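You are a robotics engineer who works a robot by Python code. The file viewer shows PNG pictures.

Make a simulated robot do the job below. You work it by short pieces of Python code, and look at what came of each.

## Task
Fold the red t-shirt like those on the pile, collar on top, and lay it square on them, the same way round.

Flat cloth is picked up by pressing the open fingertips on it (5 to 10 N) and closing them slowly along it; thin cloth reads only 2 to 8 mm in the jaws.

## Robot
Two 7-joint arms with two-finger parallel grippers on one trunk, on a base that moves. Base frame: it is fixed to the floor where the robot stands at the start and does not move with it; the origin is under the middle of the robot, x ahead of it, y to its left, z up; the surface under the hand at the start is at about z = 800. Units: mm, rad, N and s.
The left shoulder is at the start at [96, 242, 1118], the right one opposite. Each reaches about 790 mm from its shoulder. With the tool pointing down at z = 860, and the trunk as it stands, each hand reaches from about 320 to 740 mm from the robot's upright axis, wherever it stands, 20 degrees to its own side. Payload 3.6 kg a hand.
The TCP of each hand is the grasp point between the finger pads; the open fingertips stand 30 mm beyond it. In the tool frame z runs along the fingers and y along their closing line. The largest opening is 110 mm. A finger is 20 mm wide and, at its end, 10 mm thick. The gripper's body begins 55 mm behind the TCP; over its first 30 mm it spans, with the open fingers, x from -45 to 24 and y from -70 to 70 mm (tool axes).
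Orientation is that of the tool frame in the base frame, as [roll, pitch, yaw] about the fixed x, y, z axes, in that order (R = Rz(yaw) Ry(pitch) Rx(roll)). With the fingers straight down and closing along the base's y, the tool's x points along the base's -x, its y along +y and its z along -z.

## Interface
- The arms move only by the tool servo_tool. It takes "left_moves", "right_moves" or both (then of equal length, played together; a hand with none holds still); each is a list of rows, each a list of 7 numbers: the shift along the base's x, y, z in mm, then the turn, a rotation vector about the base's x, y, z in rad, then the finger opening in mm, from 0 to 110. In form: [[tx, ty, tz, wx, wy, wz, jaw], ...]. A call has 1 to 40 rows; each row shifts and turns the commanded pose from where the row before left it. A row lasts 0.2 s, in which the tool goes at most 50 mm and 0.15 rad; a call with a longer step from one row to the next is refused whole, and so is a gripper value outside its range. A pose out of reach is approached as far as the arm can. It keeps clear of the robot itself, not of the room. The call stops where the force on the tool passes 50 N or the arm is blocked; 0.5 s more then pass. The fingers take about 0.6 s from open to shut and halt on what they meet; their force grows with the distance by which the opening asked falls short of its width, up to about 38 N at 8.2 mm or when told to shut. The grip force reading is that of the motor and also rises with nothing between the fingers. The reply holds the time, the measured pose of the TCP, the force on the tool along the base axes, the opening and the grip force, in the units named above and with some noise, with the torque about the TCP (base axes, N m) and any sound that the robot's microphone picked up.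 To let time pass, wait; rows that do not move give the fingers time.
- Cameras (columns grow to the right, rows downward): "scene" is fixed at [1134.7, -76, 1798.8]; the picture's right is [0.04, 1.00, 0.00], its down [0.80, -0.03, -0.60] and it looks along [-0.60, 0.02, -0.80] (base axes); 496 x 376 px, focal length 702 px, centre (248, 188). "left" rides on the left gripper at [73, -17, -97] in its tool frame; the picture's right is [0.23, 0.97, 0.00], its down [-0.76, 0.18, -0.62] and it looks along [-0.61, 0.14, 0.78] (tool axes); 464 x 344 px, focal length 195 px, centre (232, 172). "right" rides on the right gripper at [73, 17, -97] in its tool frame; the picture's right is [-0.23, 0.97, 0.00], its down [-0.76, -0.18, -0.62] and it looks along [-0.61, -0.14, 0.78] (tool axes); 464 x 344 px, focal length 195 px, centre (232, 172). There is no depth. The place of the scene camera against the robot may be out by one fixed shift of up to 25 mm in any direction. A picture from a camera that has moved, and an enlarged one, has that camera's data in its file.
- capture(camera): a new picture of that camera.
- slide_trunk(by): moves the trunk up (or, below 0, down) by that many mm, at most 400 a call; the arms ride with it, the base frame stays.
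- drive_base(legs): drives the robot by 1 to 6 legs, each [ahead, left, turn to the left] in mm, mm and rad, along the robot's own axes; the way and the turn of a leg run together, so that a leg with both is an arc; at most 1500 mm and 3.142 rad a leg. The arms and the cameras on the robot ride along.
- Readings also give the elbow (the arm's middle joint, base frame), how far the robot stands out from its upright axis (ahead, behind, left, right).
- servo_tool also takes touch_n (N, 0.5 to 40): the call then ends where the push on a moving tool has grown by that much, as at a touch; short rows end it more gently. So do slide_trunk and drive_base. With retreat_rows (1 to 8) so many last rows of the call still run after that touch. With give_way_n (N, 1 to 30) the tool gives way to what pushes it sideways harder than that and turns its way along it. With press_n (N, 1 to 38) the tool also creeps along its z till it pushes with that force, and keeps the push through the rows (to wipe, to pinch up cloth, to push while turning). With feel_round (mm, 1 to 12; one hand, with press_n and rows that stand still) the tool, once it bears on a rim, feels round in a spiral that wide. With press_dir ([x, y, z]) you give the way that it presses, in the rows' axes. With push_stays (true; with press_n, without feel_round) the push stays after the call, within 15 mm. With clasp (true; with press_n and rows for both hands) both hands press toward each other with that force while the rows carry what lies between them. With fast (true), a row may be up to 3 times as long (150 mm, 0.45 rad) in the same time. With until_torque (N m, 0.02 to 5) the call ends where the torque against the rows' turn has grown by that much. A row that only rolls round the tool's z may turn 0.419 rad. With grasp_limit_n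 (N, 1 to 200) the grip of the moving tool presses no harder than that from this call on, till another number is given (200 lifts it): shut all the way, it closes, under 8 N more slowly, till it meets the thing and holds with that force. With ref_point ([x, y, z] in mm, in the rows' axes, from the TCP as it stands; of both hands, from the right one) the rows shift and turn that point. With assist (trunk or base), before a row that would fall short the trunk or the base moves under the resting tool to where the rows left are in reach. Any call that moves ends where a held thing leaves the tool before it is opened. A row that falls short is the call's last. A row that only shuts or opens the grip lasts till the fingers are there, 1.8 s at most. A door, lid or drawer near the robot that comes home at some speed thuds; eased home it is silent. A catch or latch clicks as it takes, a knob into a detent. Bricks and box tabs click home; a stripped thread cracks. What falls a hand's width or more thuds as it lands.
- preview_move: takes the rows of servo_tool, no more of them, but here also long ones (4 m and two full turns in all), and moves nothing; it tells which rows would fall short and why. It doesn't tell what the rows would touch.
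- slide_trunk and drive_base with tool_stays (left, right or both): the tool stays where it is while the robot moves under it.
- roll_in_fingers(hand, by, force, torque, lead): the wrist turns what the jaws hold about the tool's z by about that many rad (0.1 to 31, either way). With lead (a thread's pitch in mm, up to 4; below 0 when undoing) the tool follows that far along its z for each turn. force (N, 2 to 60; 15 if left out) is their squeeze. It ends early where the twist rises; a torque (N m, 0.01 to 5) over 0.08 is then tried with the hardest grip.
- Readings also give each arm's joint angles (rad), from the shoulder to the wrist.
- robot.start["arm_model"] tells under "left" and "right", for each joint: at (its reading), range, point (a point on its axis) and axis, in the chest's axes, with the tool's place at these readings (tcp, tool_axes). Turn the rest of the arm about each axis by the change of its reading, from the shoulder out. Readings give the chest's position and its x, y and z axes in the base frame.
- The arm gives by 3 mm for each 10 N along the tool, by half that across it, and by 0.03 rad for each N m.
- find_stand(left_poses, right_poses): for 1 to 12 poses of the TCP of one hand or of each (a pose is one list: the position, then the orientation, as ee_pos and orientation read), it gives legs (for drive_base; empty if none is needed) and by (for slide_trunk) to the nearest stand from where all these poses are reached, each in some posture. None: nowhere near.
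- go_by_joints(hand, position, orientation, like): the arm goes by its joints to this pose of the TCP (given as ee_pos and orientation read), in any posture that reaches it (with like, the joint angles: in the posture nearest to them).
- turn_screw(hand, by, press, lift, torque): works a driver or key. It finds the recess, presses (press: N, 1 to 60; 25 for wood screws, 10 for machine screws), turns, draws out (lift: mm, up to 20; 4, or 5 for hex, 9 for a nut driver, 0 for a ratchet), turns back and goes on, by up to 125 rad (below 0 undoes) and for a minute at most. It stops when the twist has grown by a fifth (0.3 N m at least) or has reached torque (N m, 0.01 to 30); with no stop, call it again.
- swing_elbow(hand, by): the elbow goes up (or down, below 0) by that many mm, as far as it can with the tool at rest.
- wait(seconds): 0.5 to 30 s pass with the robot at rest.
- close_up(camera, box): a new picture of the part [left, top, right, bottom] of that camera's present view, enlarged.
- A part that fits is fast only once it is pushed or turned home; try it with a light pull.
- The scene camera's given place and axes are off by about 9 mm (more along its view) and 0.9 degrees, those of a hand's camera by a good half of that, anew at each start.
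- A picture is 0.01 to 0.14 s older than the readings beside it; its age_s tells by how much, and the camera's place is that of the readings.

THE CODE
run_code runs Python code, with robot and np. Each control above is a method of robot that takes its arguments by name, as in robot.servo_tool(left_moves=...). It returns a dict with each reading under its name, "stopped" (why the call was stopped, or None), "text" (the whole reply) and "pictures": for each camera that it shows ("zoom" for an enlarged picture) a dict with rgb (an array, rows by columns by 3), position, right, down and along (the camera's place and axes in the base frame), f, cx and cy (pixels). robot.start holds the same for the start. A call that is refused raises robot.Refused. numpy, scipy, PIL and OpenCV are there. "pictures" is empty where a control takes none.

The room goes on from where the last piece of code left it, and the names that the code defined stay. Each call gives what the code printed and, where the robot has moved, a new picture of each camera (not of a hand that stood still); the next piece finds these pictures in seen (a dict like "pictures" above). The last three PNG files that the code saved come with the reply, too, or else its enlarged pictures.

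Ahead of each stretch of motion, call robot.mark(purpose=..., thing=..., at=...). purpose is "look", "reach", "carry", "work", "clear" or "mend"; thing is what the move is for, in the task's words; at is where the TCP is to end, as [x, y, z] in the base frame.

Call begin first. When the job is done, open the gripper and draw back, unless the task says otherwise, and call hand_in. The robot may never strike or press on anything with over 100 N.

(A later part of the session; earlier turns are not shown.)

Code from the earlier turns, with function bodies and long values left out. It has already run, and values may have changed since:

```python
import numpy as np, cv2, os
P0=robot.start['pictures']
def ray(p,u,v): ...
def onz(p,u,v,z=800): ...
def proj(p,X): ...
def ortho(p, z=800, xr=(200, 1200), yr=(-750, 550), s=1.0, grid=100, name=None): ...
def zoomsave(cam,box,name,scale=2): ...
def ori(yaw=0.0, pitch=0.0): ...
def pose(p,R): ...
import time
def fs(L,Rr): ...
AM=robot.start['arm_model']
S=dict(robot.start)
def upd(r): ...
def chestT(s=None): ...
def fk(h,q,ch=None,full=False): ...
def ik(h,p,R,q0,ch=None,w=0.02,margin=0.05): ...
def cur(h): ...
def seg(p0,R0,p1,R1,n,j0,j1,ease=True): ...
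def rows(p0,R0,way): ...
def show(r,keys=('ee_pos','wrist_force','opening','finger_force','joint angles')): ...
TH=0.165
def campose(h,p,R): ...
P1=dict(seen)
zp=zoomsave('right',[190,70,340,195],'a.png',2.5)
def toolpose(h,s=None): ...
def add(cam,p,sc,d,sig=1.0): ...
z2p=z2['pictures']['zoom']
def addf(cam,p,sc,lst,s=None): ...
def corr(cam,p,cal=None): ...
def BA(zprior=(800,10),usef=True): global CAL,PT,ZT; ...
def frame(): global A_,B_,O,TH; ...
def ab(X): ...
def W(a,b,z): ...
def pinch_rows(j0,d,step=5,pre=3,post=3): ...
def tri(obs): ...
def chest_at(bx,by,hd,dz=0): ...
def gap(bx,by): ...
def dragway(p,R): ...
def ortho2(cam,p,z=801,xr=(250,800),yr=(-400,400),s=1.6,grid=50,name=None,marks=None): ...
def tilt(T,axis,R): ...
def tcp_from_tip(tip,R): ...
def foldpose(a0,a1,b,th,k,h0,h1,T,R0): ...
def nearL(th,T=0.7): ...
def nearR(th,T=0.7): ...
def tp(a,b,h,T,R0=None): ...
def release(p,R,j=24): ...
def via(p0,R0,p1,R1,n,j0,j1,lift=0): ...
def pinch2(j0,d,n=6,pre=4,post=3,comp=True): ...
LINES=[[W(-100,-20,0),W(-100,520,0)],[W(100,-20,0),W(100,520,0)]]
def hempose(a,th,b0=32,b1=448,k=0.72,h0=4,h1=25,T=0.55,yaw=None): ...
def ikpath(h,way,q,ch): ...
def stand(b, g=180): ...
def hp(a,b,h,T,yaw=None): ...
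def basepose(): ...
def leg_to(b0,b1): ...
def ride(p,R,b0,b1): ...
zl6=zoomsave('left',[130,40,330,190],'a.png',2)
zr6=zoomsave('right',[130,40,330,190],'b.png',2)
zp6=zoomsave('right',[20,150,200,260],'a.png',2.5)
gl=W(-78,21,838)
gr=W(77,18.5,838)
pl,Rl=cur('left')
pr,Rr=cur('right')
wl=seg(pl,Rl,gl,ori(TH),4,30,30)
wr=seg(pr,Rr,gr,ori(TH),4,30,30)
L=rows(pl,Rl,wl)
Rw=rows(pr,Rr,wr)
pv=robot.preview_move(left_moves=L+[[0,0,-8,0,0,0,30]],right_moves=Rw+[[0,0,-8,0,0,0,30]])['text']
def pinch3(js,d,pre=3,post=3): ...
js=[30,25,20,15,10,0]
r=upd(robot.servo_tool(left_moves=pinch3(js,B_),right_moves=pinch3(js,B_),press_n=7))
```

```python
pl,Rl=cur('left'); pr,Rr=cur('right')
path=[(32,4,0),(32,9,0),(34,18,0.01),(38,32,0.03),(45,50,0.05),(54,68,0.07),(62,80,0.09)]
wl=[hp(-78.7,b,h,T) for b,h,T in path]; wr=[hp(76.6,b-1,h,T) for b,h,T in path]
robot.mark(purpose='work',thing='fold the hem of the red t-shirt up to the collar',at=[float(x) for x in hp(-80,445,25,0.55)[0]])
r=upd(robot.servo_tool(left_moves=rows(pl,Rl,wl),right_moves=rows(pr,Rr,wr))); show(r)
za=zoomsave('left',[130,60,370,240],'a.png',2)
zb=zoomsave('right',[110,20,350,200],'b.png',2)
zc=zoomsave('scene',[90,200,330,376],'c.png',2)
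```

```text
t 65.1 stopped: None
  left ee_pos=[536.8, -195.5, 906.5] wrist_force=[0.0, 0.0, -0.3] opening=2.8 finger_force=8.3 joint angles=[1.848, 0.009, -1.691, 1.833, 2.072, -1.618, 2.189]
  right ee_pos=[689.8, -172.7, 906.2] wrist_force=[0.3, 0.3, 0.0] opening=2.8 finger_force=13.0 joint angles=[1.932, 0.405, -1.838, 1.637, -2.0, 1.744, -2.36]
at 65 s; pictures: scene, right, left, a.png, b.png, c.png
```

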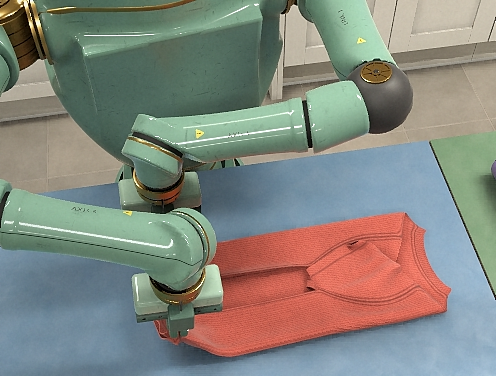

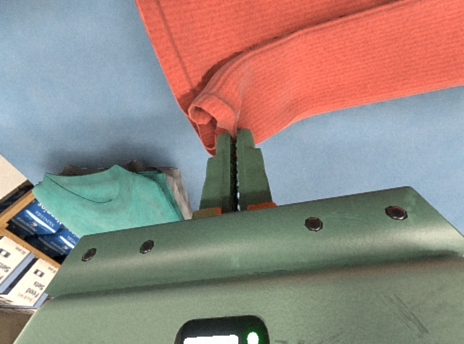

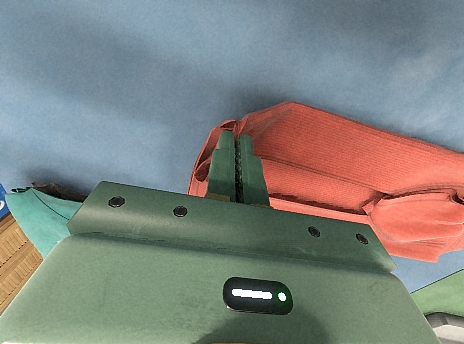

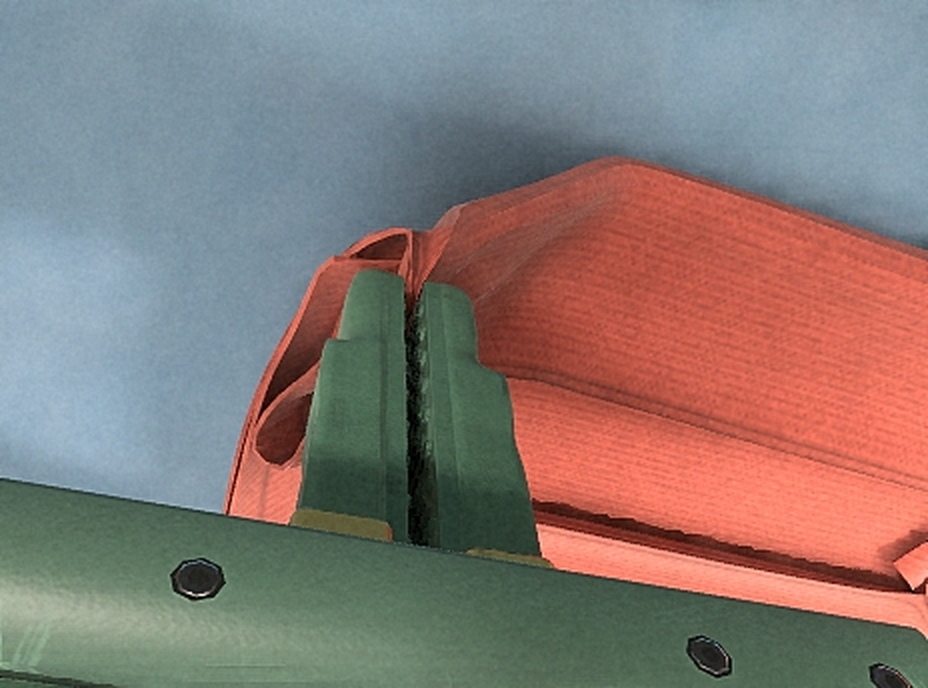

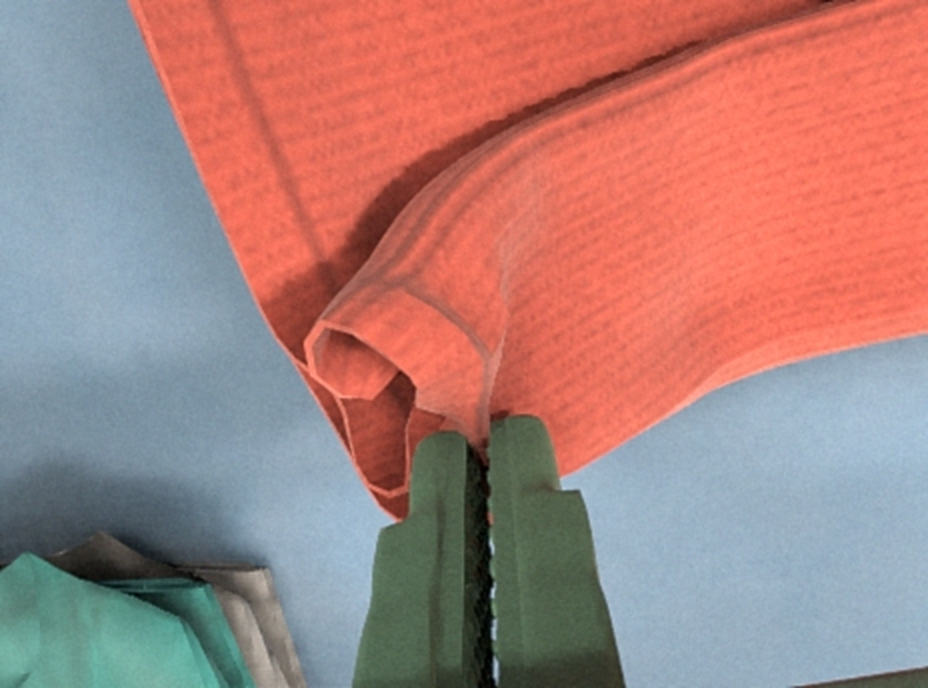

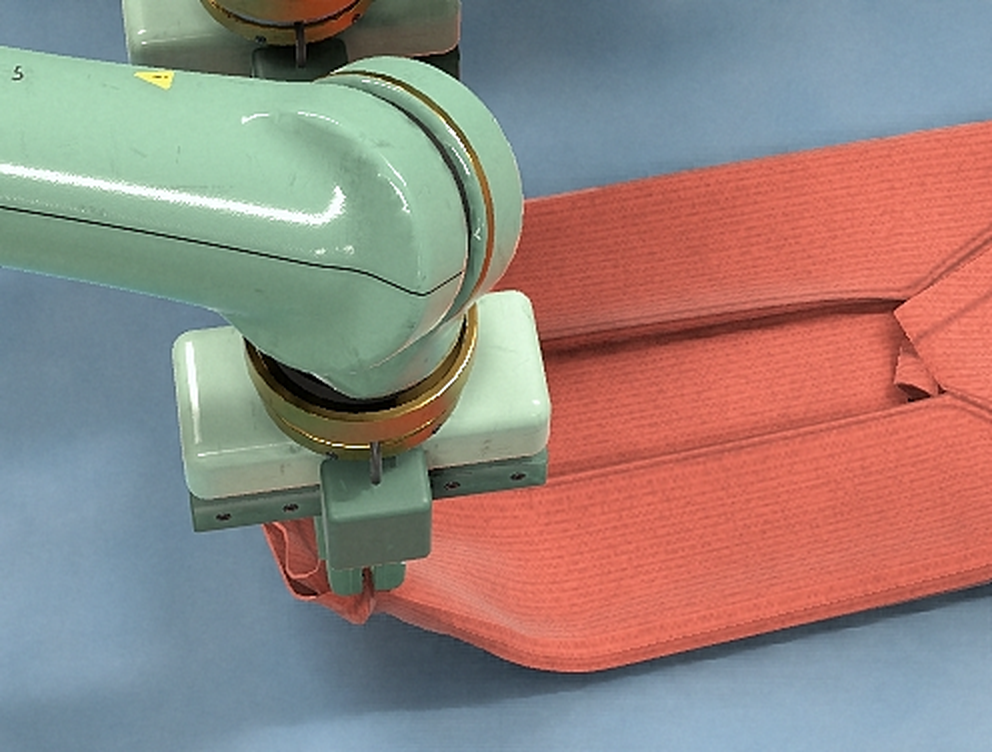

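```python
pl,Rl=cur('left'); pr,Rr=cur('right')
path=[(68,89,0.1,1),(78,102,0.12,3),(90,114,0.14,5),(100,122,0.15,6),(105,125,0.16,6)]
wl=[hp(-78.7-s,b,h,T) for b,h,T,s in path]; wr=[hp(76.6+s,b-1,h,T) for b,h,T,s in path]
r=upd(robot.servo_tool(left_moves=rows(pl,Rl,wl),right_moves=rows(pr,Rr,wr))); show(r)
b0=basepose(); ST2=np.r_[b0[:2]+B_[:2]*285,b0[2]]
if r['stopped'] is None:
    r=upd(robot.drive_base(legs=[leg_to(b0,ST2)])); show(r); print(basepose(),ST2)
    print(ab(cur('left')[0]),ab(cur('right')[0]))
    ps=robot.capture(camera='scene')['pictures']['scene']
    ortho2('scene',ps,z=805,xr=(350,780),yr=(-330,300),s=2,name='a.png',marks=LINES+[[W(-130,246,0),W(130,246,0)]]);
```

```text
t 66.8 stopped: None
  left ee_pos=[523.1, -151.9, 954.2] wrist_force=[-0.1, 0.1, -0.2] opening=2.8 finger_force=8.3 joint angles=[1.908, 0.206, -1.6, 2.016, 2.145, -1.623, 2.178]
  right ee_pos=[688.8, -127.5, 953.3] wrist_force=[0.0, 0.3, -0.4] opening=2.8 finger_force=12.9 joint angles=[2.032, 0.225, -1.841, 1.47, -1.95, 1.869, -2.424]
t 69.1 stopped: None
  left ee_pos=[482.2, 124.5, 953.3] wrist_force=[-0.2, 0.3, 0.0] opening=2.8 finger_force=7.9 joint angles=[1.904, 0.209, -1.6, 2.021, 2.133, -1.618, 2.18]
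  right ee_pos=[647.8, 147.7, 953.3] wrist_force=[0.3, 0.3, 0.2] opening=2.8 finger_force=12.8 joint angles=[2.032, 0.225, -1.84, 1.471, -1.95, 1.868, -2.424]
[122.7    65.2     0.265] [120.65536594  70.72895665   0.268     ]
[-82.09311881 390.00352259] [ 85.09983113 387.15440117]
at 69 s; pictures: scene, right, left, a.png
```

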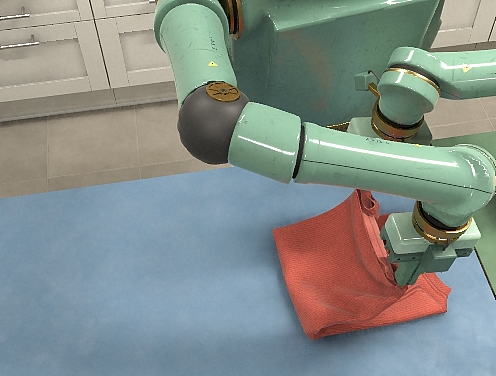

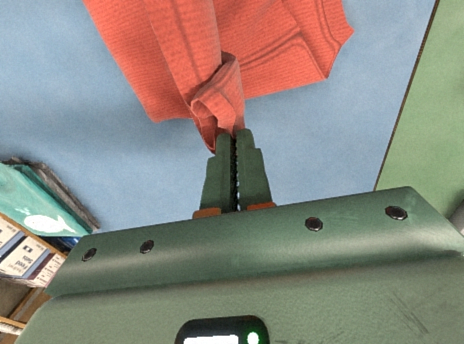

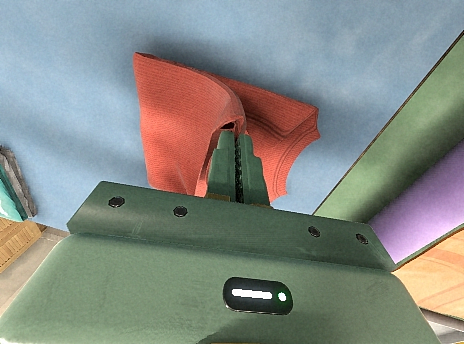

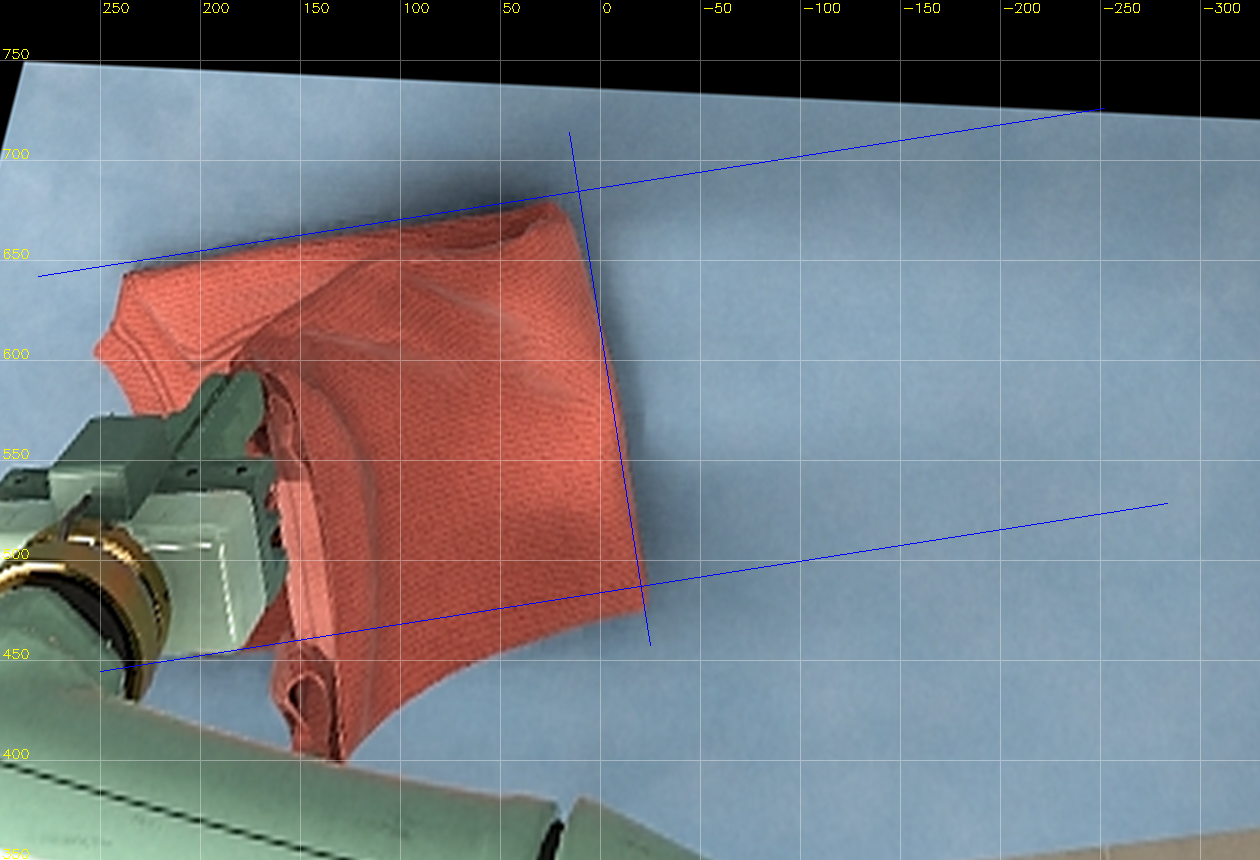

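```python
pl,Rl=cur('left'); pr,Rr=cur('right')
path=[(389,121,0.2),(398,111,0.26),(409,97,0.33),(420,81,0.4),(430,64,0.46),(438,48,0.52),(444,35,0.57),(448,26,0.6),(449,22,0.6)]
wl=[hp(-83,b,h,T) for b,h,T in path]; wr=[hp(84,b-1,h,T) for b,h,T in path]
L=rows(pl,Rl,wl);Rw=rows(pr,Rr,wr)
pv=robot.preview_move(left_moves=L+[[-4,28,8,0,0,0,24],[-1,6,30,0,0,0,24]],right_moves=Rw+[[-4,28,8,0,0,0,24],[-1,6,30,0,0,0,24]])['text'];print(pv)
pv=robot.preview_move(left_moves=L,right_moves=Rw)['text'];print(pv)
if 'every row' in pv:
    r=upd(robot.servo_tool(left_moves=L,right_moves=Rw)); show(r)
    za=zoomsave('left',[110,20,350,200],'a.png',2)
    zb=zoomsave('right',[110,20,350,200],'b.png',2)
    zc=zoomsave('scene',[256,190,496,360],'c.png',2)
```

```text
right hand would fall short: row 10 (row 10: joint 2, 7 at its end (1 is at the shoulder); short by 27.0 mm and 0.0 rad; the last pose is in reach with the trunk moved by -200.0 mm; with assist the robot looks for a place from which the rows are in reach)
every row is in reach
t 71.3 stopped: None
  left ee_pos=[469.1, 198.5, 846.2] wrist_force=[-0.3, 0.5, 0.2] opening=2.4 finger_force=8.0 joint angles=[1.339, 0.723, -1.501, 2.206, 1.628, -1.176, 1.641]
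  right ee_pos=[634.8, 224.2, 846.0] wrist_force=[0.8, -0.2, -0.7] opening=2.8 finger_force=12.8 joint angles=[1.644, -0.407, -1.89, 0.572, -2.567, 2.347, -2.93]
at 73 s; pictures: scene, right, left, a.png, b.png, c.png
```

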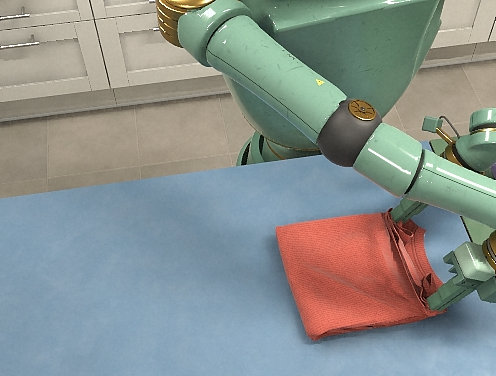

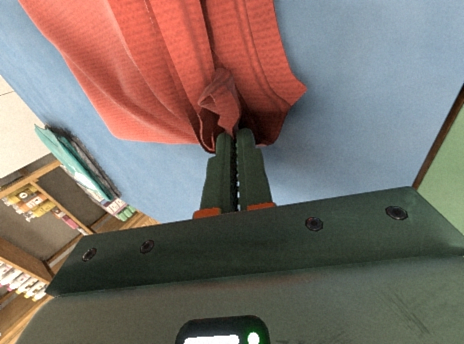

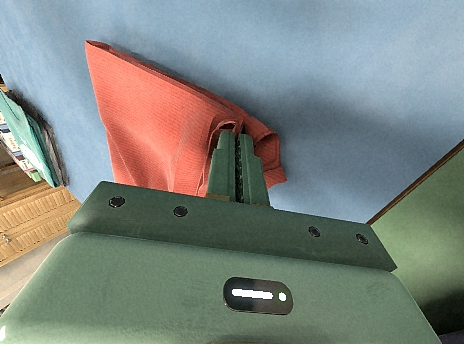

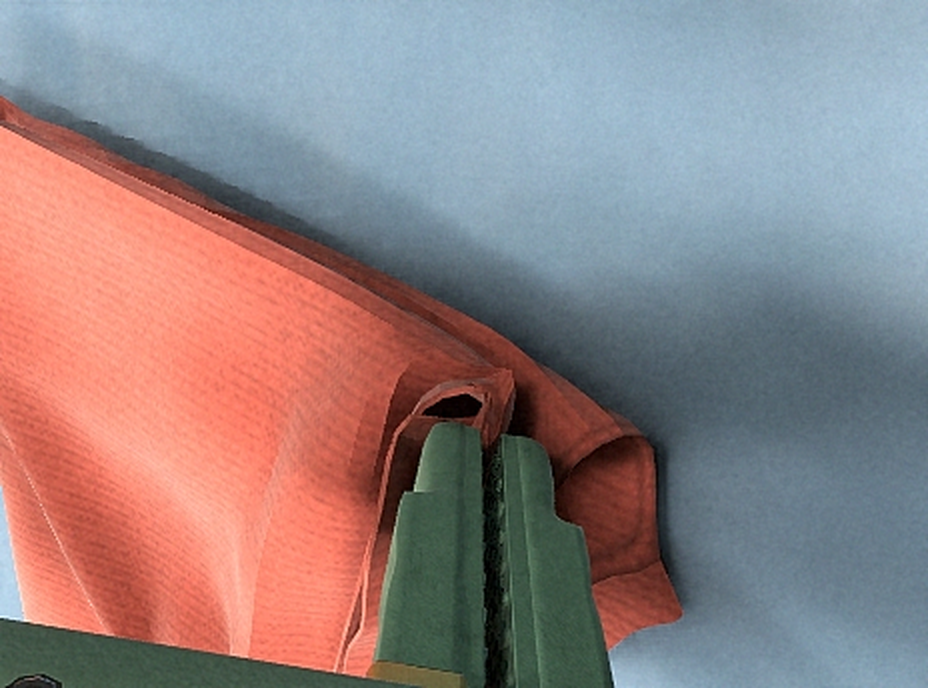

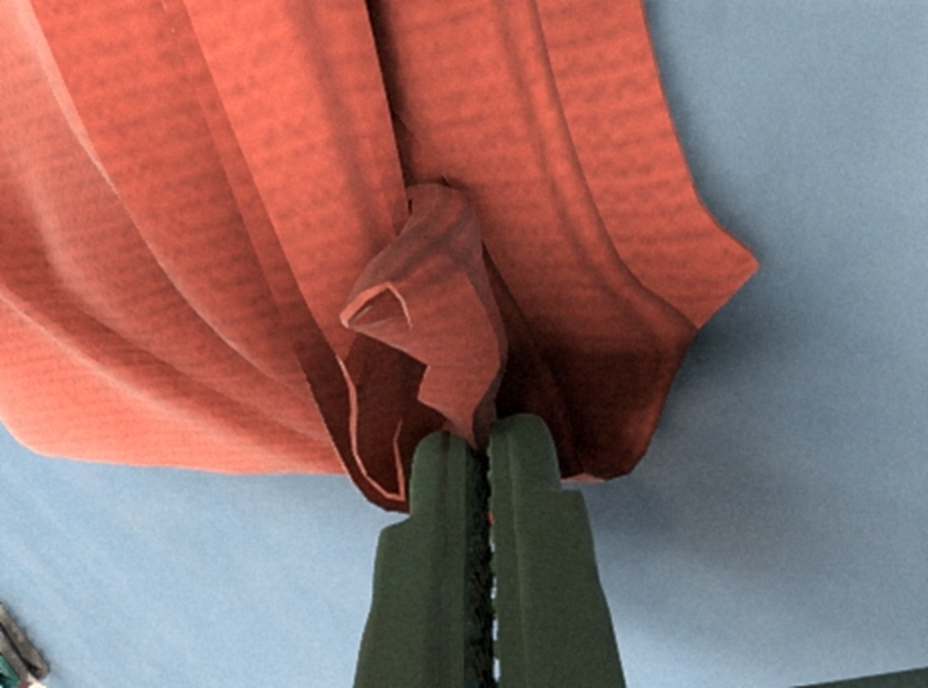

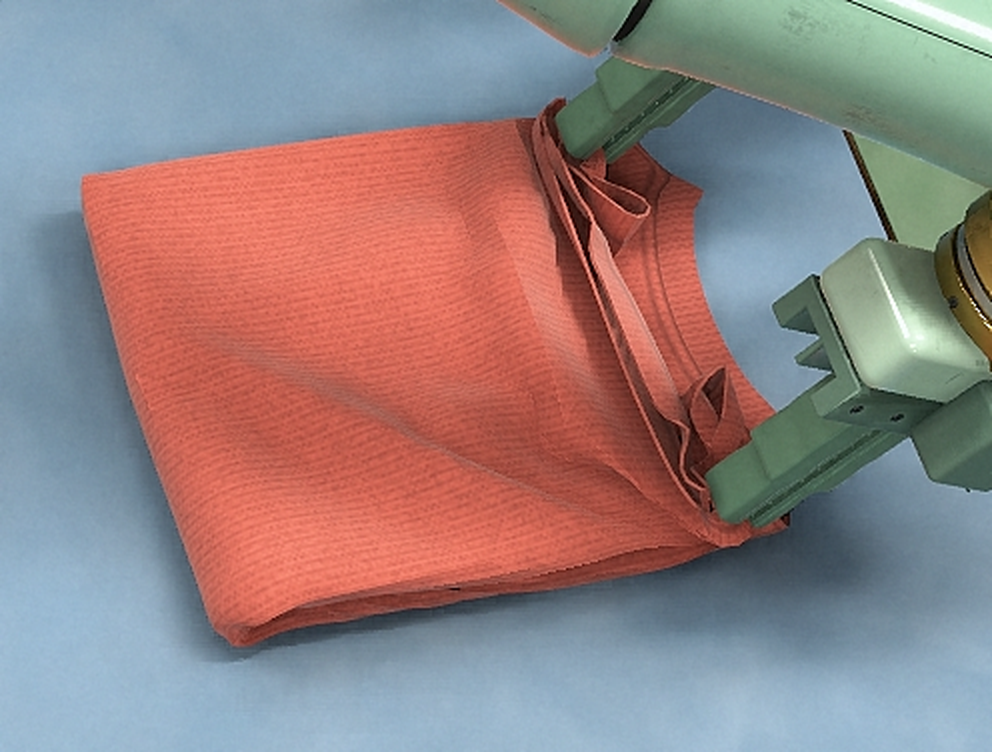

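```python
pl,Rl=cur('left'); pr,Rr=cur('right')
path=[(453,23,0.57,10),(458,25,0.53,20),(470,29,0.45,20),(482,40,0.37,20),(488,62,0.28,20),(488,80,0.2,20)]
wl=[(*hp(-83,b,h,T)[:2],j) for b,h,T,j in path]; wr=[(*hp(84,b-1,h,T)[:2],j) for b,h,T,j in path]
L=rows(pl,Rl,wl);Rw=rows(pr,Rr,wr)
pv=robot.preview_move(left_moves=L,right_moves=Rw)['text'];print(pv)
if 'every row' in pv:
    robot.mark(purpose='clear',thing='hem of the red t-shirt',at=[float(x) for x in wl[-1][0]])
    r=upd(robot.servo_tool(left_moves=L,right_moves=Rw)); show(r)
    za=zoomsave('left',[60,20,340,230],'a.png',2)
    zb=zoomsave('right',[60,0,340,210],'b.png',2)
    zc=zoomsave('scene',[256,190,496,360],'c.png',2)
```

```text
every row is in reach
t 77.2 stopped: None
  left ee_pos=[465.0, 227.8, 908.2] wrist_force=[-0.6, -0.1, -0.2] opening=19.6 finger_force=0.1 joint angles=[1.751, 0.592, -1.623, 2.236, 1.986, -1.59, 2.011]
  right ee_pos=[630.5, 251.5, 908.5] wrist_force=[0.5, -0.2, -0.6] opening=19.6 finger_force=0.1 joint angles=[1.777, -0.147, -1.649, 1.007, -2.313, 2.094, -2.599]
at 77 s; pictures: scene, right, left, a.png, b.png, c.png
```

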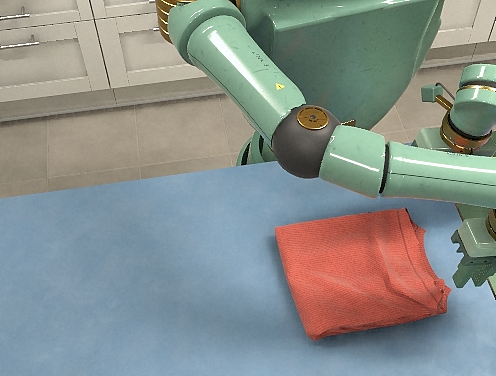

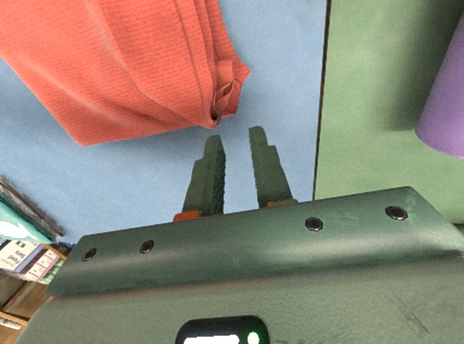

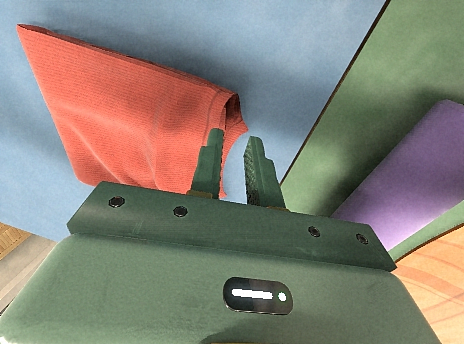

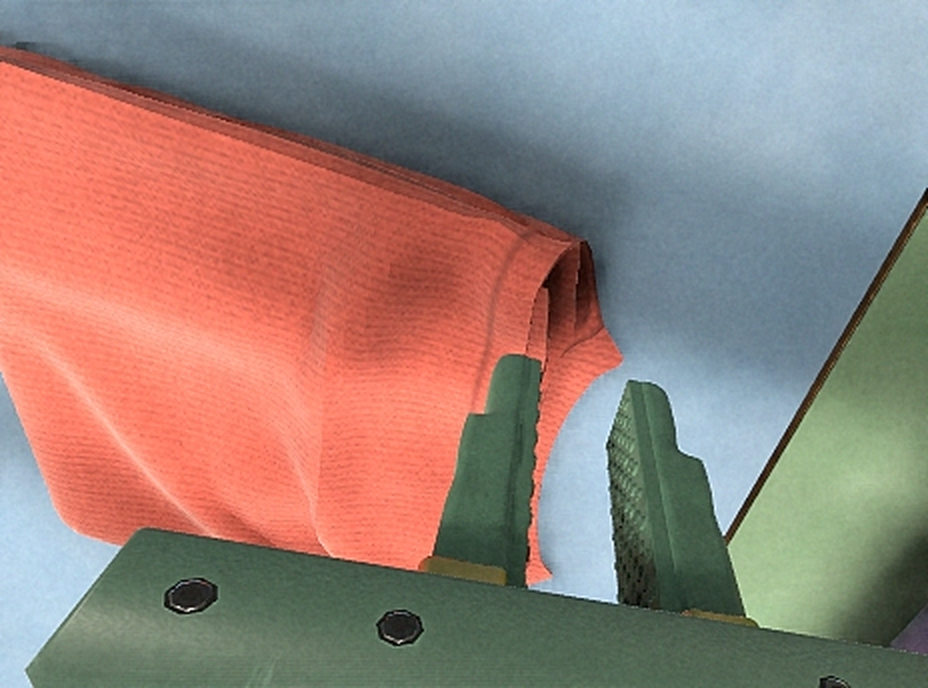

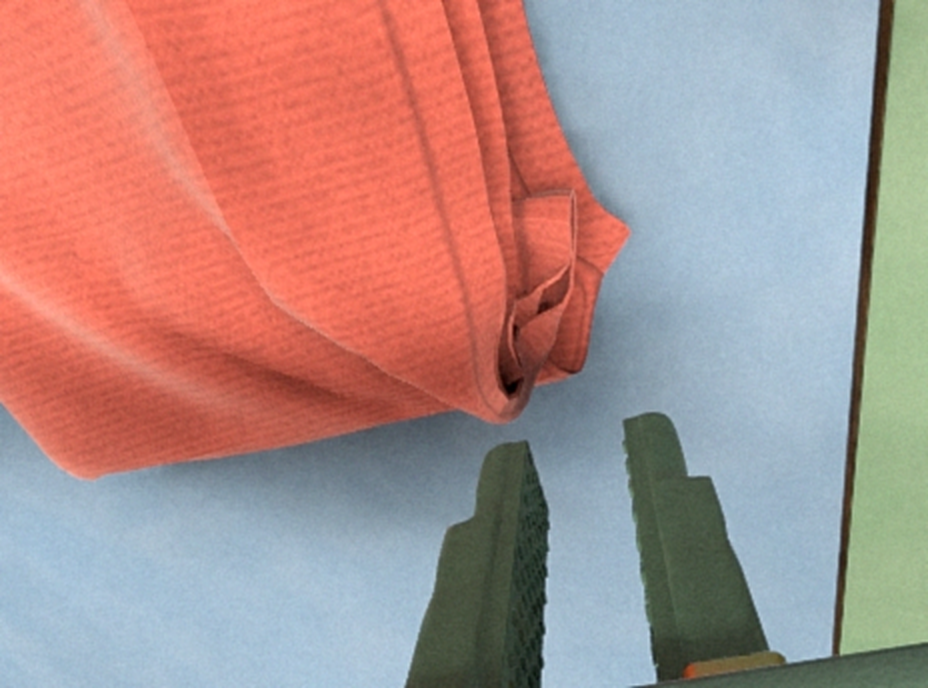

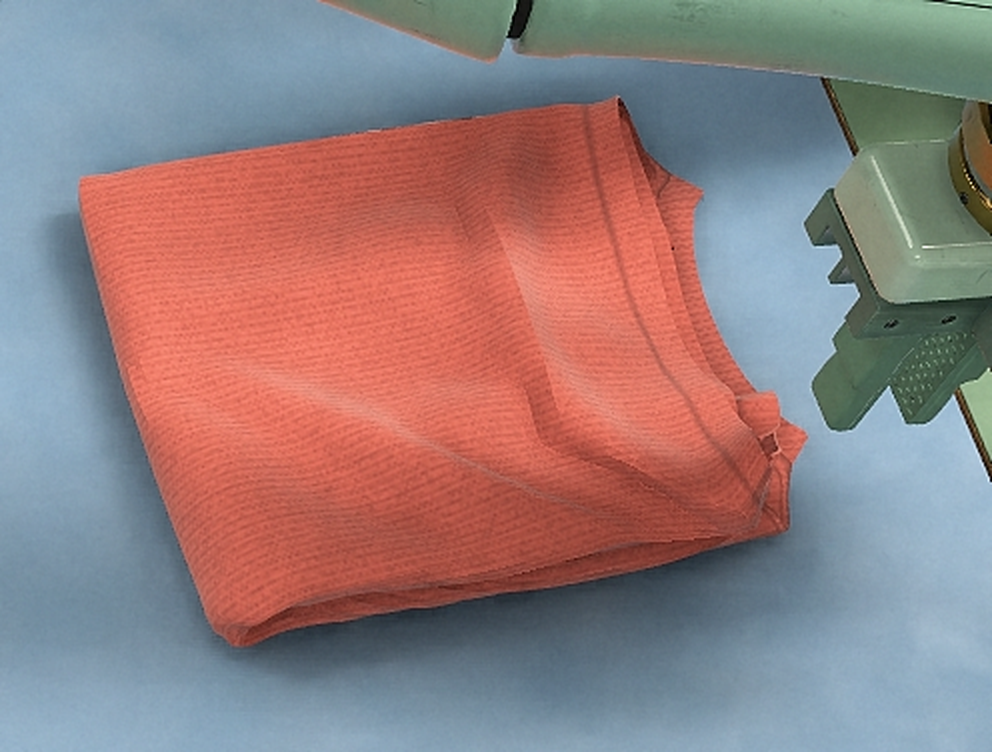

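```python
P7=dict(seen);S7=dict(S)
# packet corners
X,e=tri([('scene',zc,80/2,178/2),('left',P7['left'],18,25)]); print('near fold corner',np.round(X),np.round(ab(X)),e)
X,e=tri([('scene',zc,238/2,640/2),('right',zb,85/2,477/2)]); print('far fold corner',np.round(X),np.round(ab(X)),e)
X,e=tri([('scene',zc,807/2,435/2),('right',zb,630/2,232/2),('left',za,551/2,578/2)]); print('CF',np.round(X),np.round(ab(X)),e)
X,e=tri([('scene',zc,703/2,191/2),('left',za,622/2,362/2)]); print('CN',np.round(X),np.round(ab(X)),e)
for n,o in dict(pc1=[('right',zp,355/2.5,196/2.5),('right',z2p,260,150),('right',zp6,753/2.5,232/2.5)],pc2=[('right',zp,171/2.5,447/2.5),('right',z2p,108,188),('right',zp6,181/2.5,331/2.5)],
                pg1=[('right',zp,391/2.5,148/2.5),('right',z2p,280,130),('right',zp6,878/2.5,184/2.5)],pg2=[('right',zp,198/2.5,392/2.5),('right',z2p,130,163),('right',zp6,328/2.5,258/2.5)]).items():
    X,e=tri(o); print(n,np.round(X,1),e)
PHI=0.112
U_=np.array([np.cos(PHI),np.sin(PHI),0]);V_=np.array([-np.sin(PHI),np.cos(PHI),0])
def uv(X): return np.array([np.array(X)@U_,np.array(X)@V_])
def WP(u,v,z): return u*U_+v*V_+np.array([0,0,z])
box=[WP(718,-370,0),WP(962,-370,0),WP(962,-567,0),WP(718,-567,0),WP(718,-370,0)]
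ortho2('right',zp,z=828,xr=(690,1060),yr=(-560,-190),s=2.5,name='a.png',marks=[box])
ortho2('scene',zc,z=812,xr=(420,720),yr=(-80,300),s=2.5,name='b.png',marks=LINES+[[W(-130,246,0),W(130,246,0)]]);
```

```text
near fold corner [481. -21. 822.] [-106.  247.] [2.1, 2.7]
far fold corner [683.  23. 821.] [100. 259.] [4.5, 4.7]
CF [601. 252. 802.] [ 55. 497.] [4.1, 5.1, 0.6]
CN [487. 236. 799.] [-60. 499.] [1.7, 1.8]
pc1 [ 747.9 -330.8  825.3] [2.2, 1.7, 6.3]
pc2 [ 758.5 -437.6  827.1] [2.1, 1.5, 5.9]
pg1 [ 755.6 -319.8  803. ] [1.2, 2.0, 4.6]
pg2 [ 761.3 -426.9  805.3] [1.9, 1.3, 5.3]
at 77 s; pictures: a.png, b.png
```

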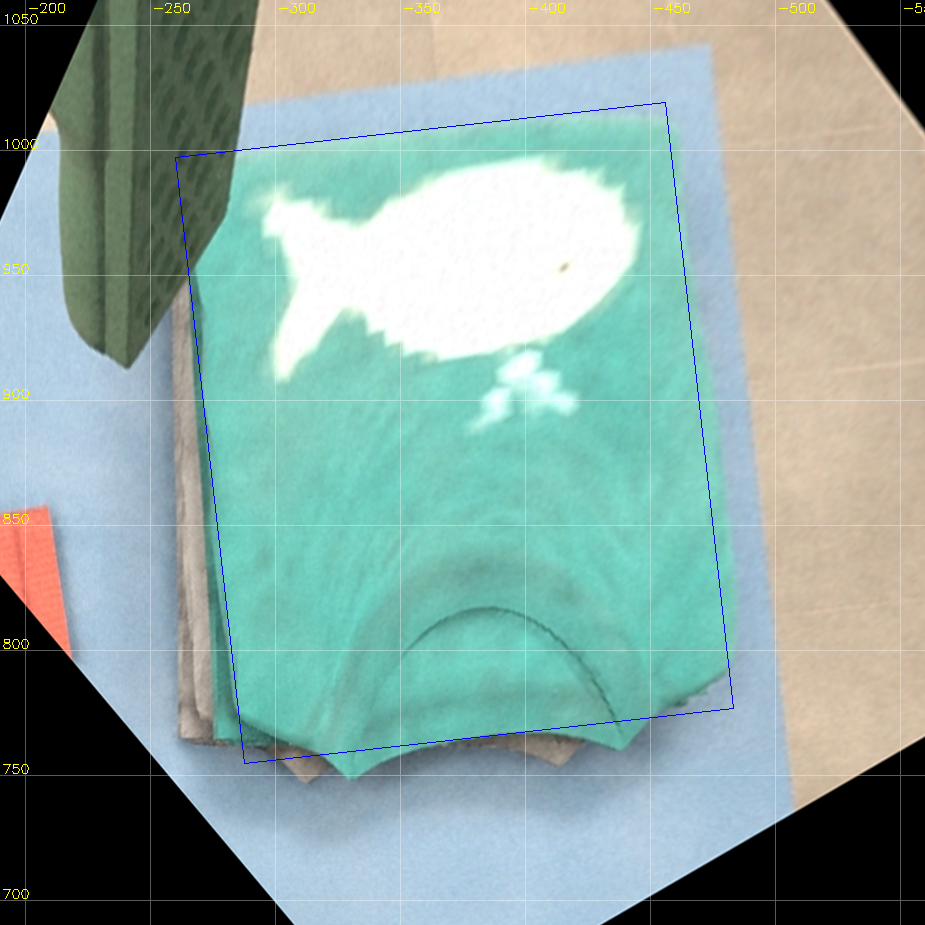

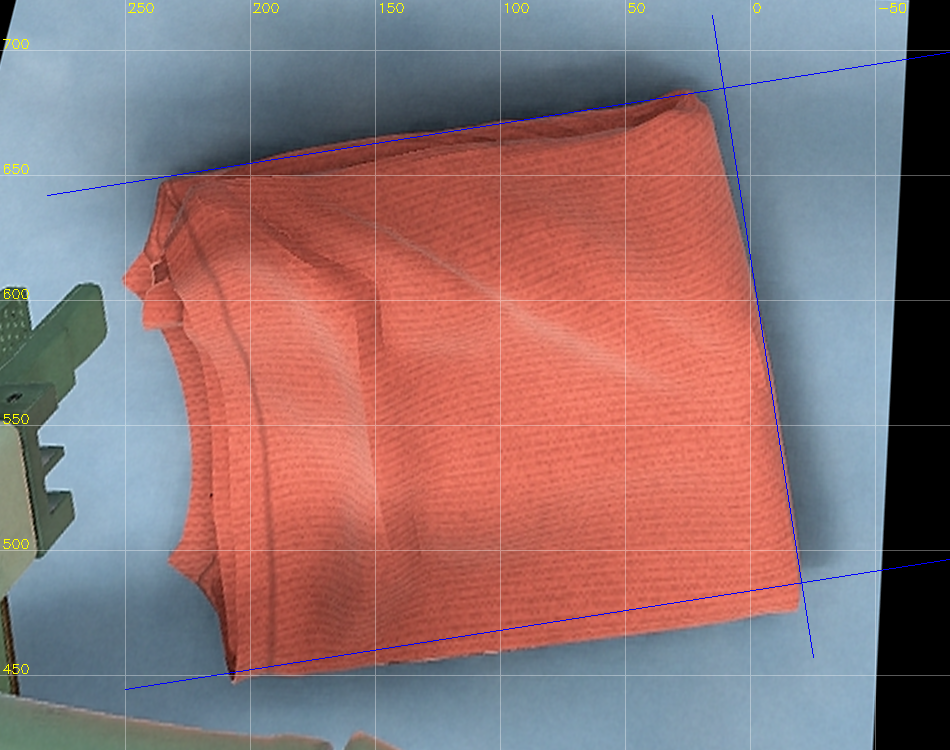

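```python
VC=-468.5
def lp(v,u,z,T):
    # fingertip at (u,v,z); T>0: fingers point back toward the collar end
    R=tilt(T,V_,ori(PHI-np.pi/2)); return tcp_from_tip(WP(u,v,z),R),R,0
re=(PT['TFR']-PT['TR'])[:2]; re/=np.linalg.norm(re); rn=np.array([-re[1],re[0]])
def gapR(x,y): return float((PT['TR'][:2]-[x,y])@rn)
keys=[(700,1080,0.25),(830,990,0.45),(945,850,0.6),(985,880,0.5)]
res=[]
t0=time.time()
for bx in (700,780,860,940):
  for g in (200,280,360):
    by=-900+ (gapR(bx,-900)-g)/rn[1]
    for hd in (0.8,1.0,1.2,1.4):
        ch=chest_at(bx,by,hd); worst=0; mm=9; dmin=1e9
        for h,v in(('left',VC+79),('right',VC-79)):
            yr=PHI-np.pi/2-hd
            q=np.array([1.8,0.4,-1.5,1.7,2.3,-1.9,1.97+yr]) if h=='left' else np.array([1.9,0.5,-1.8,1.6,-2.0,1.8,-2.79-yr])
            rg=np.array(AM[h]['range'])
            for u,z,T in keys:
                p,R,_=lp(v,u,z,T); q,e,eo=ik(h,p,R,q,ch,margin=0.06)
                worst=max(worst,e+eo*200); mm=min(mm,np.min(np.r_[q-rg[:,0],rg[:,1]-q,q[3]-0.45]))
                pts=fk(h,q,ch,True)[2]; dmin=min(dmin,np.linalg.norm(pts[5][:2]-[bx,by]),np.linalg.norm(p[:2]-[bx,by]))
                if worst>8: break
            if worst>8: break
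        if worst<8: res.append((round(mm,2),round(dmin),bx,round(by),hd,round(worst,1)))
print(time.time()-t0)
for x in sorted(res,reverse=True): print(x)
```

```text
3.4273033142089844
(np.float64(0.06), 345, 940, -792, 1.4, np.float64(4.0))
at 77 s; pictures: none, as the robot has not moved
```

```python
VC=-469
def evalstand(bx,by,hd,keys,verbose=False):
    ch=chest_at(bx,by,hd); worst=0; mm=9; dmin=1e9; why=''
    for h,v in(('left',VC+79),('right',VC-79)):
        yr=PHI-np.pi/2-hd
        q=np.array([1.8,0.4,-1.5,1.7,2.3,-1.9,1.97+yr]) if h=='left' else np.array([1.9,0.5,-1.8,1.6,-2.0,1.8,-2.79-yr])
        rg=np.array(AM[h]['range'])
        for u,z,T in keys:
            p,R,_=lp(v,u,z,T); q,e,eo=ik(h,p,R,q,ch,margin=0.03)
            m=np.minimum(q-rg[:,0],rg[:,1]-q); m[3]=min(m[3],q[3]-0.45)
            if m.min()<mm: mm=m.min(); why=f'{h} j{m.argmin()+1} u{u}'
            worst=max(worst,e+eo*200)
            pts=fk(h,q,ch,True)[2]; dmin=min(dmin,np.linalg.norm(pts[5][:2]-[bx,by]),np.linalg.norm(p[:2]-[bx,by]))
            if verbose: print(h,u,z,T,np.round(q,2),round(e,1),round(eo,2),'elbow',np.round(pts[3]))
    return round(worst,1),round(float(mm),2),round(dmin),why
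evalstand(940,-792,1.4,keys,True)
evalstand(900,-880,1.3,keys,True)
keys2=[(720,1080,0.1),(830,985,0.35),(945,850,0.55),(980,875,0.45)]
res=[]
for bx in (820,880,940,1000):
  for g in (240,300,360,420):
    by=-900+ (gapR(bx,-900)-g)/rn[1]
    for hd in (1.1,1.25,1.4,1.55,1.7):
        res.append((*evalstand(bx,by,hd,keys2),bx,round(by),hd))
for x in sorted(res,key=lambda x:(round(x[0]/2),-x[1]))[:15]: print(x)
```

```text
left 700 1080 0.25 [ 2.67  0.76 -2.14  1.88  2.83 -2.16 -1.2 ] 0.0 0.0 elbow [ 550. -461. 1295.]
left 830 990 0.45 [ 2.37  0.26 -2.12  1.64  2.75 -2.03 -1.06] 0.0 0.0 elbow [ 707. -386. 1274.]
left 945 850 0.6 [ 1.93 -0.25 -2.22  0.98  2.7  -2.1  -1.07] 0.0 0.0 elbow [ 866. -383. 1145.]
left 985 880 0.5 [ 1.97 -0.3  -2.15  0.87  2.74 -2.12 -1.1 ] 0.0 0.0 elbow [ 880. -392. 1155.]
right 700 1080 0.25 [ 2.33 -0.36 -1.44  1.35 -1.52  1.63  0.99] 0.0 0.0 elbow [1099. -481. 1267.]
right 830 990 0.45 [ 1.99  0.17 -1.52  2.   -1.7   1.31  1.18] 0.0 0.0 elbow [1271. -443. 1185.]
right 945 850 0.6 [ 1.65  0.63 -1.73  2.17 -1.85  1.01  0.91] 0.0 0.0 elbow [1398. -505. 1077.]
right 985 880 0.5 [ 1.77  0.71 -1.72  2.2  -1.79  1.15  0.84] 0.0 0.0 elbow [1416. -518. 1111.]
left 700 1080 0.25 [ 2.4   0.75 -1.92  1.57  2.83 -2.43 -1.09] 0.0 0.0 elbow [ 562. -473. 1254.]
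left 830 990 0.45 [ 2.14  0.28 -1.95  1.25  2.74 -2.36 -1.01] 0.0 0.0 elbow [ 713. -427. 1216.]
left 945 850 0.6 [ 1.64 -0.37 -1.62  0.19  2.11 -2.43 -1.3 ] 13.8 0.03 elbow [ 901. -494. 1075.]
left 985 880 0.5 [ 1.71 -0.37 -1.57  0.24  2.15 -2.4  -1.27] 22.5 0.05 elbow [ 902. -492. 1097.]
right 700 1080 0.25 [ 2.33 -0.37 -1.57  1.12 -1.4   1.63  0.62] 10.5 0.02 elbow [1087. -585. 1264.]
right 830 990 0.45 [ 2.04  0.11 -1.64  1.63 -1.48  1.32  0.7 ] 0.0 0.0 elbow [1244. -562. 1196.]
right 945 850 0.6 [ 1.71  0.46 -1.75  1.71 -1.5   1.1   0.39] 0.0 0.0 elbow [1344. -603. 1092.]
right 985 880 0.5 [ 1.83  0.51 -1.77  1.73 -1.51  1.22  0.36] 0.0 0.0 elbow [1358. -612. 1126.]
(np.float64(0.0), 0.03, 363, 'left j5 u720', 820, -825, 1.1)
(np.float64(0.1), 0.03, 307, 'left j2 u980', 880, -758, 1.4)
(np.float64(1.4), 0.03, 365, 'left j5 u720', 880, -818, 1.25)
(np.float64(2.2), 0.03, 304, 'left j5 u720', 940, -752, 1.4)
(np.float64(2.7), 0.03, 304, 'right j4 u980', 940, -752, 1.55)
(np.float64(3.9), 0.03, 303, 'left j2 u980', 820, -764, 1.25)
(np.float64(3.1), 0.03, 307, 'left j5 u720', 880, -758, 1.25)
(np.float64(8.1), 0.03, 303, 'left j5 u720', 820, -764, 1.1)
(np.float64(10.8), 0.03, 364, 'right j2 u720', 940, -812, 1.4)
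(np.float64(20.0), 0.03, 304, 'right j2 u720', 1000, -745, 1.55)
(np.float64(21.4), 0.03, 364, 'right j2 u720', 1000, -806, 1.55)
(np.float64(24.5), 0.03, 294, 'left j5 u720', 880, -758, 1.1)
(np.float64(24.6), -0.26, 411, 'left j4 u945', 880, -879, 1.25)
(np.float64(26.6), -0.17, 419, 'left j4 u945', 940, -872, 1.4)
(np.float64(27.8), 0.03, 366, 'left j2 u980', 880, -818, 1.4)
at 77 s; pictures: none, as the robot has not moved
```

```python
keys3=[(680,1050,0.55),(760,1008,0.55),(932,850,0.55),(962,870,0.45)]
res=[]
for bx in (820,860,900,940):
  for g in (260,300,340):
    by=-900+ (gapR(bx,-900)-g)/rn[1]
    for hd in (1.0,1.15,1.3,1.45):
        res.append((*evalstand(bx,by,hd,keys3),bx,round(by),hd))
for x in sorted(res,key=lambda x:(round(x[0]/2),-x[1]))[:12]: print(x)
b0=basepose(); ST3=np.r_[stand(262,186),0.2]
robot.mark(purpose='reach',thing='folded edge of the red t-shirt',at=[float(x) for x in hp(-82,260,45,-0.17)[0]])
r=upd(robot.drive_base(legs=[leg_to(b0,ST3)])); show(r); print(basepose(),ST3)
pl,Rl=cur('left'); pr,Rr=cur('right')
hl=hp(-84,259,48,-0.17); hr=hp(78,264,48,-0.17)
wl=seg(pl,Rl,hl[0],hl[1],7,20,40); wr=seg(pr,Rr,hr[0],hr[1],7,20,40)
L=rows(pl,Rl,wl);Rw=rows(pr,Rr,wr)
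pv=robot.preview_move(left_moves=L+[[0,0,-45,0,0,0,40]],right_moves=Rw+[[0,0,-45,0,0,0,40]])['text'];print(pv)
if 'every row' in pv:
    r=upd(robot.servo_tool(left_moves=L,right_moves=Rw)); show(r)
    za=zoomsave('left',[130,50,330,200],'a.png',2)
    zb=zoomsave('right',[130,50,330,200],'b.png',2)
    zc=zoomsave('scene',[230,190,470,360],'c.png',2)
```

```text
(np.float64(0.0), 0.03, 404, 'left j5 u680', 860, -861, 1.15)
(np.float64(0.0), 0.03, 324, 'left j5 u680', 900, -776, 1.3)
(np.float64(0.0), 0.03, 364, 'left j5 u680', 900, -816, 1.3)
(np.float64(0.0), 0.03, 404, 'left j5 u680', 900, -856, 1.3)
(np.float64(0.0), 0.03, 325, 'left j5 u680', 940, -772, 1.3)
(np.float64(0.0), 0.03, 325, 'left j5 u680', 940, -772, 1.45)
(np.float64(0.0), 0.03, 365, 'left j5 u680', 940, -812, 1.3)
(np.float64(0.0), 0.03, 365, 'left j5 u680', 940, -812, 1.45)
(np.float64(2.6), 0.03, 324, 'left j5 u760', 900, -776, 1.45)
(np.float64(1.6), -0.03, 405, 'left j4 u962', 940, -852, 1.45)
(np.float64(3.4), 0.03, 405, 'right j2 u680', 940, -852, 1.3)
(np.float64(5.8), 0.03, 364, 'left j5 u680', 860, -820, 1.15)
t 78.3 stopped: None
  left ee_pos=[495.7, 77.5, 908.4] wrist_force=[0.1, -0.9, 0.1] opening=19.6 finger_force=0.0 joint angles=[1.751, 0.59, -1.625, 2.236, 1.986, -1.592, 2.012]
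  right ee_pos=[662.4, 90.9, 908.6] wrist_force=[0.5, -0.7, -0.5] opening=19.6 finger_force=0.0 joint angles=[1.775, -0.147, -1.649, 1.007, -2.313, 2.094, -2.599]
[140.5 -55.8   0.2] [142.60139619 -58.57310326   0.2       ]
every row is in reach
t 80.2 stopped: None
  left ee_pos=[500.9, -6.9, 876.2] wrist_force=[0.0, 0.0, 0.0] opening=39.5 finger_force=0.0 joint angles=[1.887, 0.024, -1.836, 1.888, 2.164, -1.744, 2.327]
  right ee_pos=[659.9, 22.7, 876.8] wrist_force=[0.0, 0.2, 0.3] opening=39.5 finger_force=0.0 joint angles=[1.548, 0.332, -1.424, 1.564, -2.297, 1.778, -2.442]
at 80 s; pictures: scene, right, left, a.png, b.png, c.png
```

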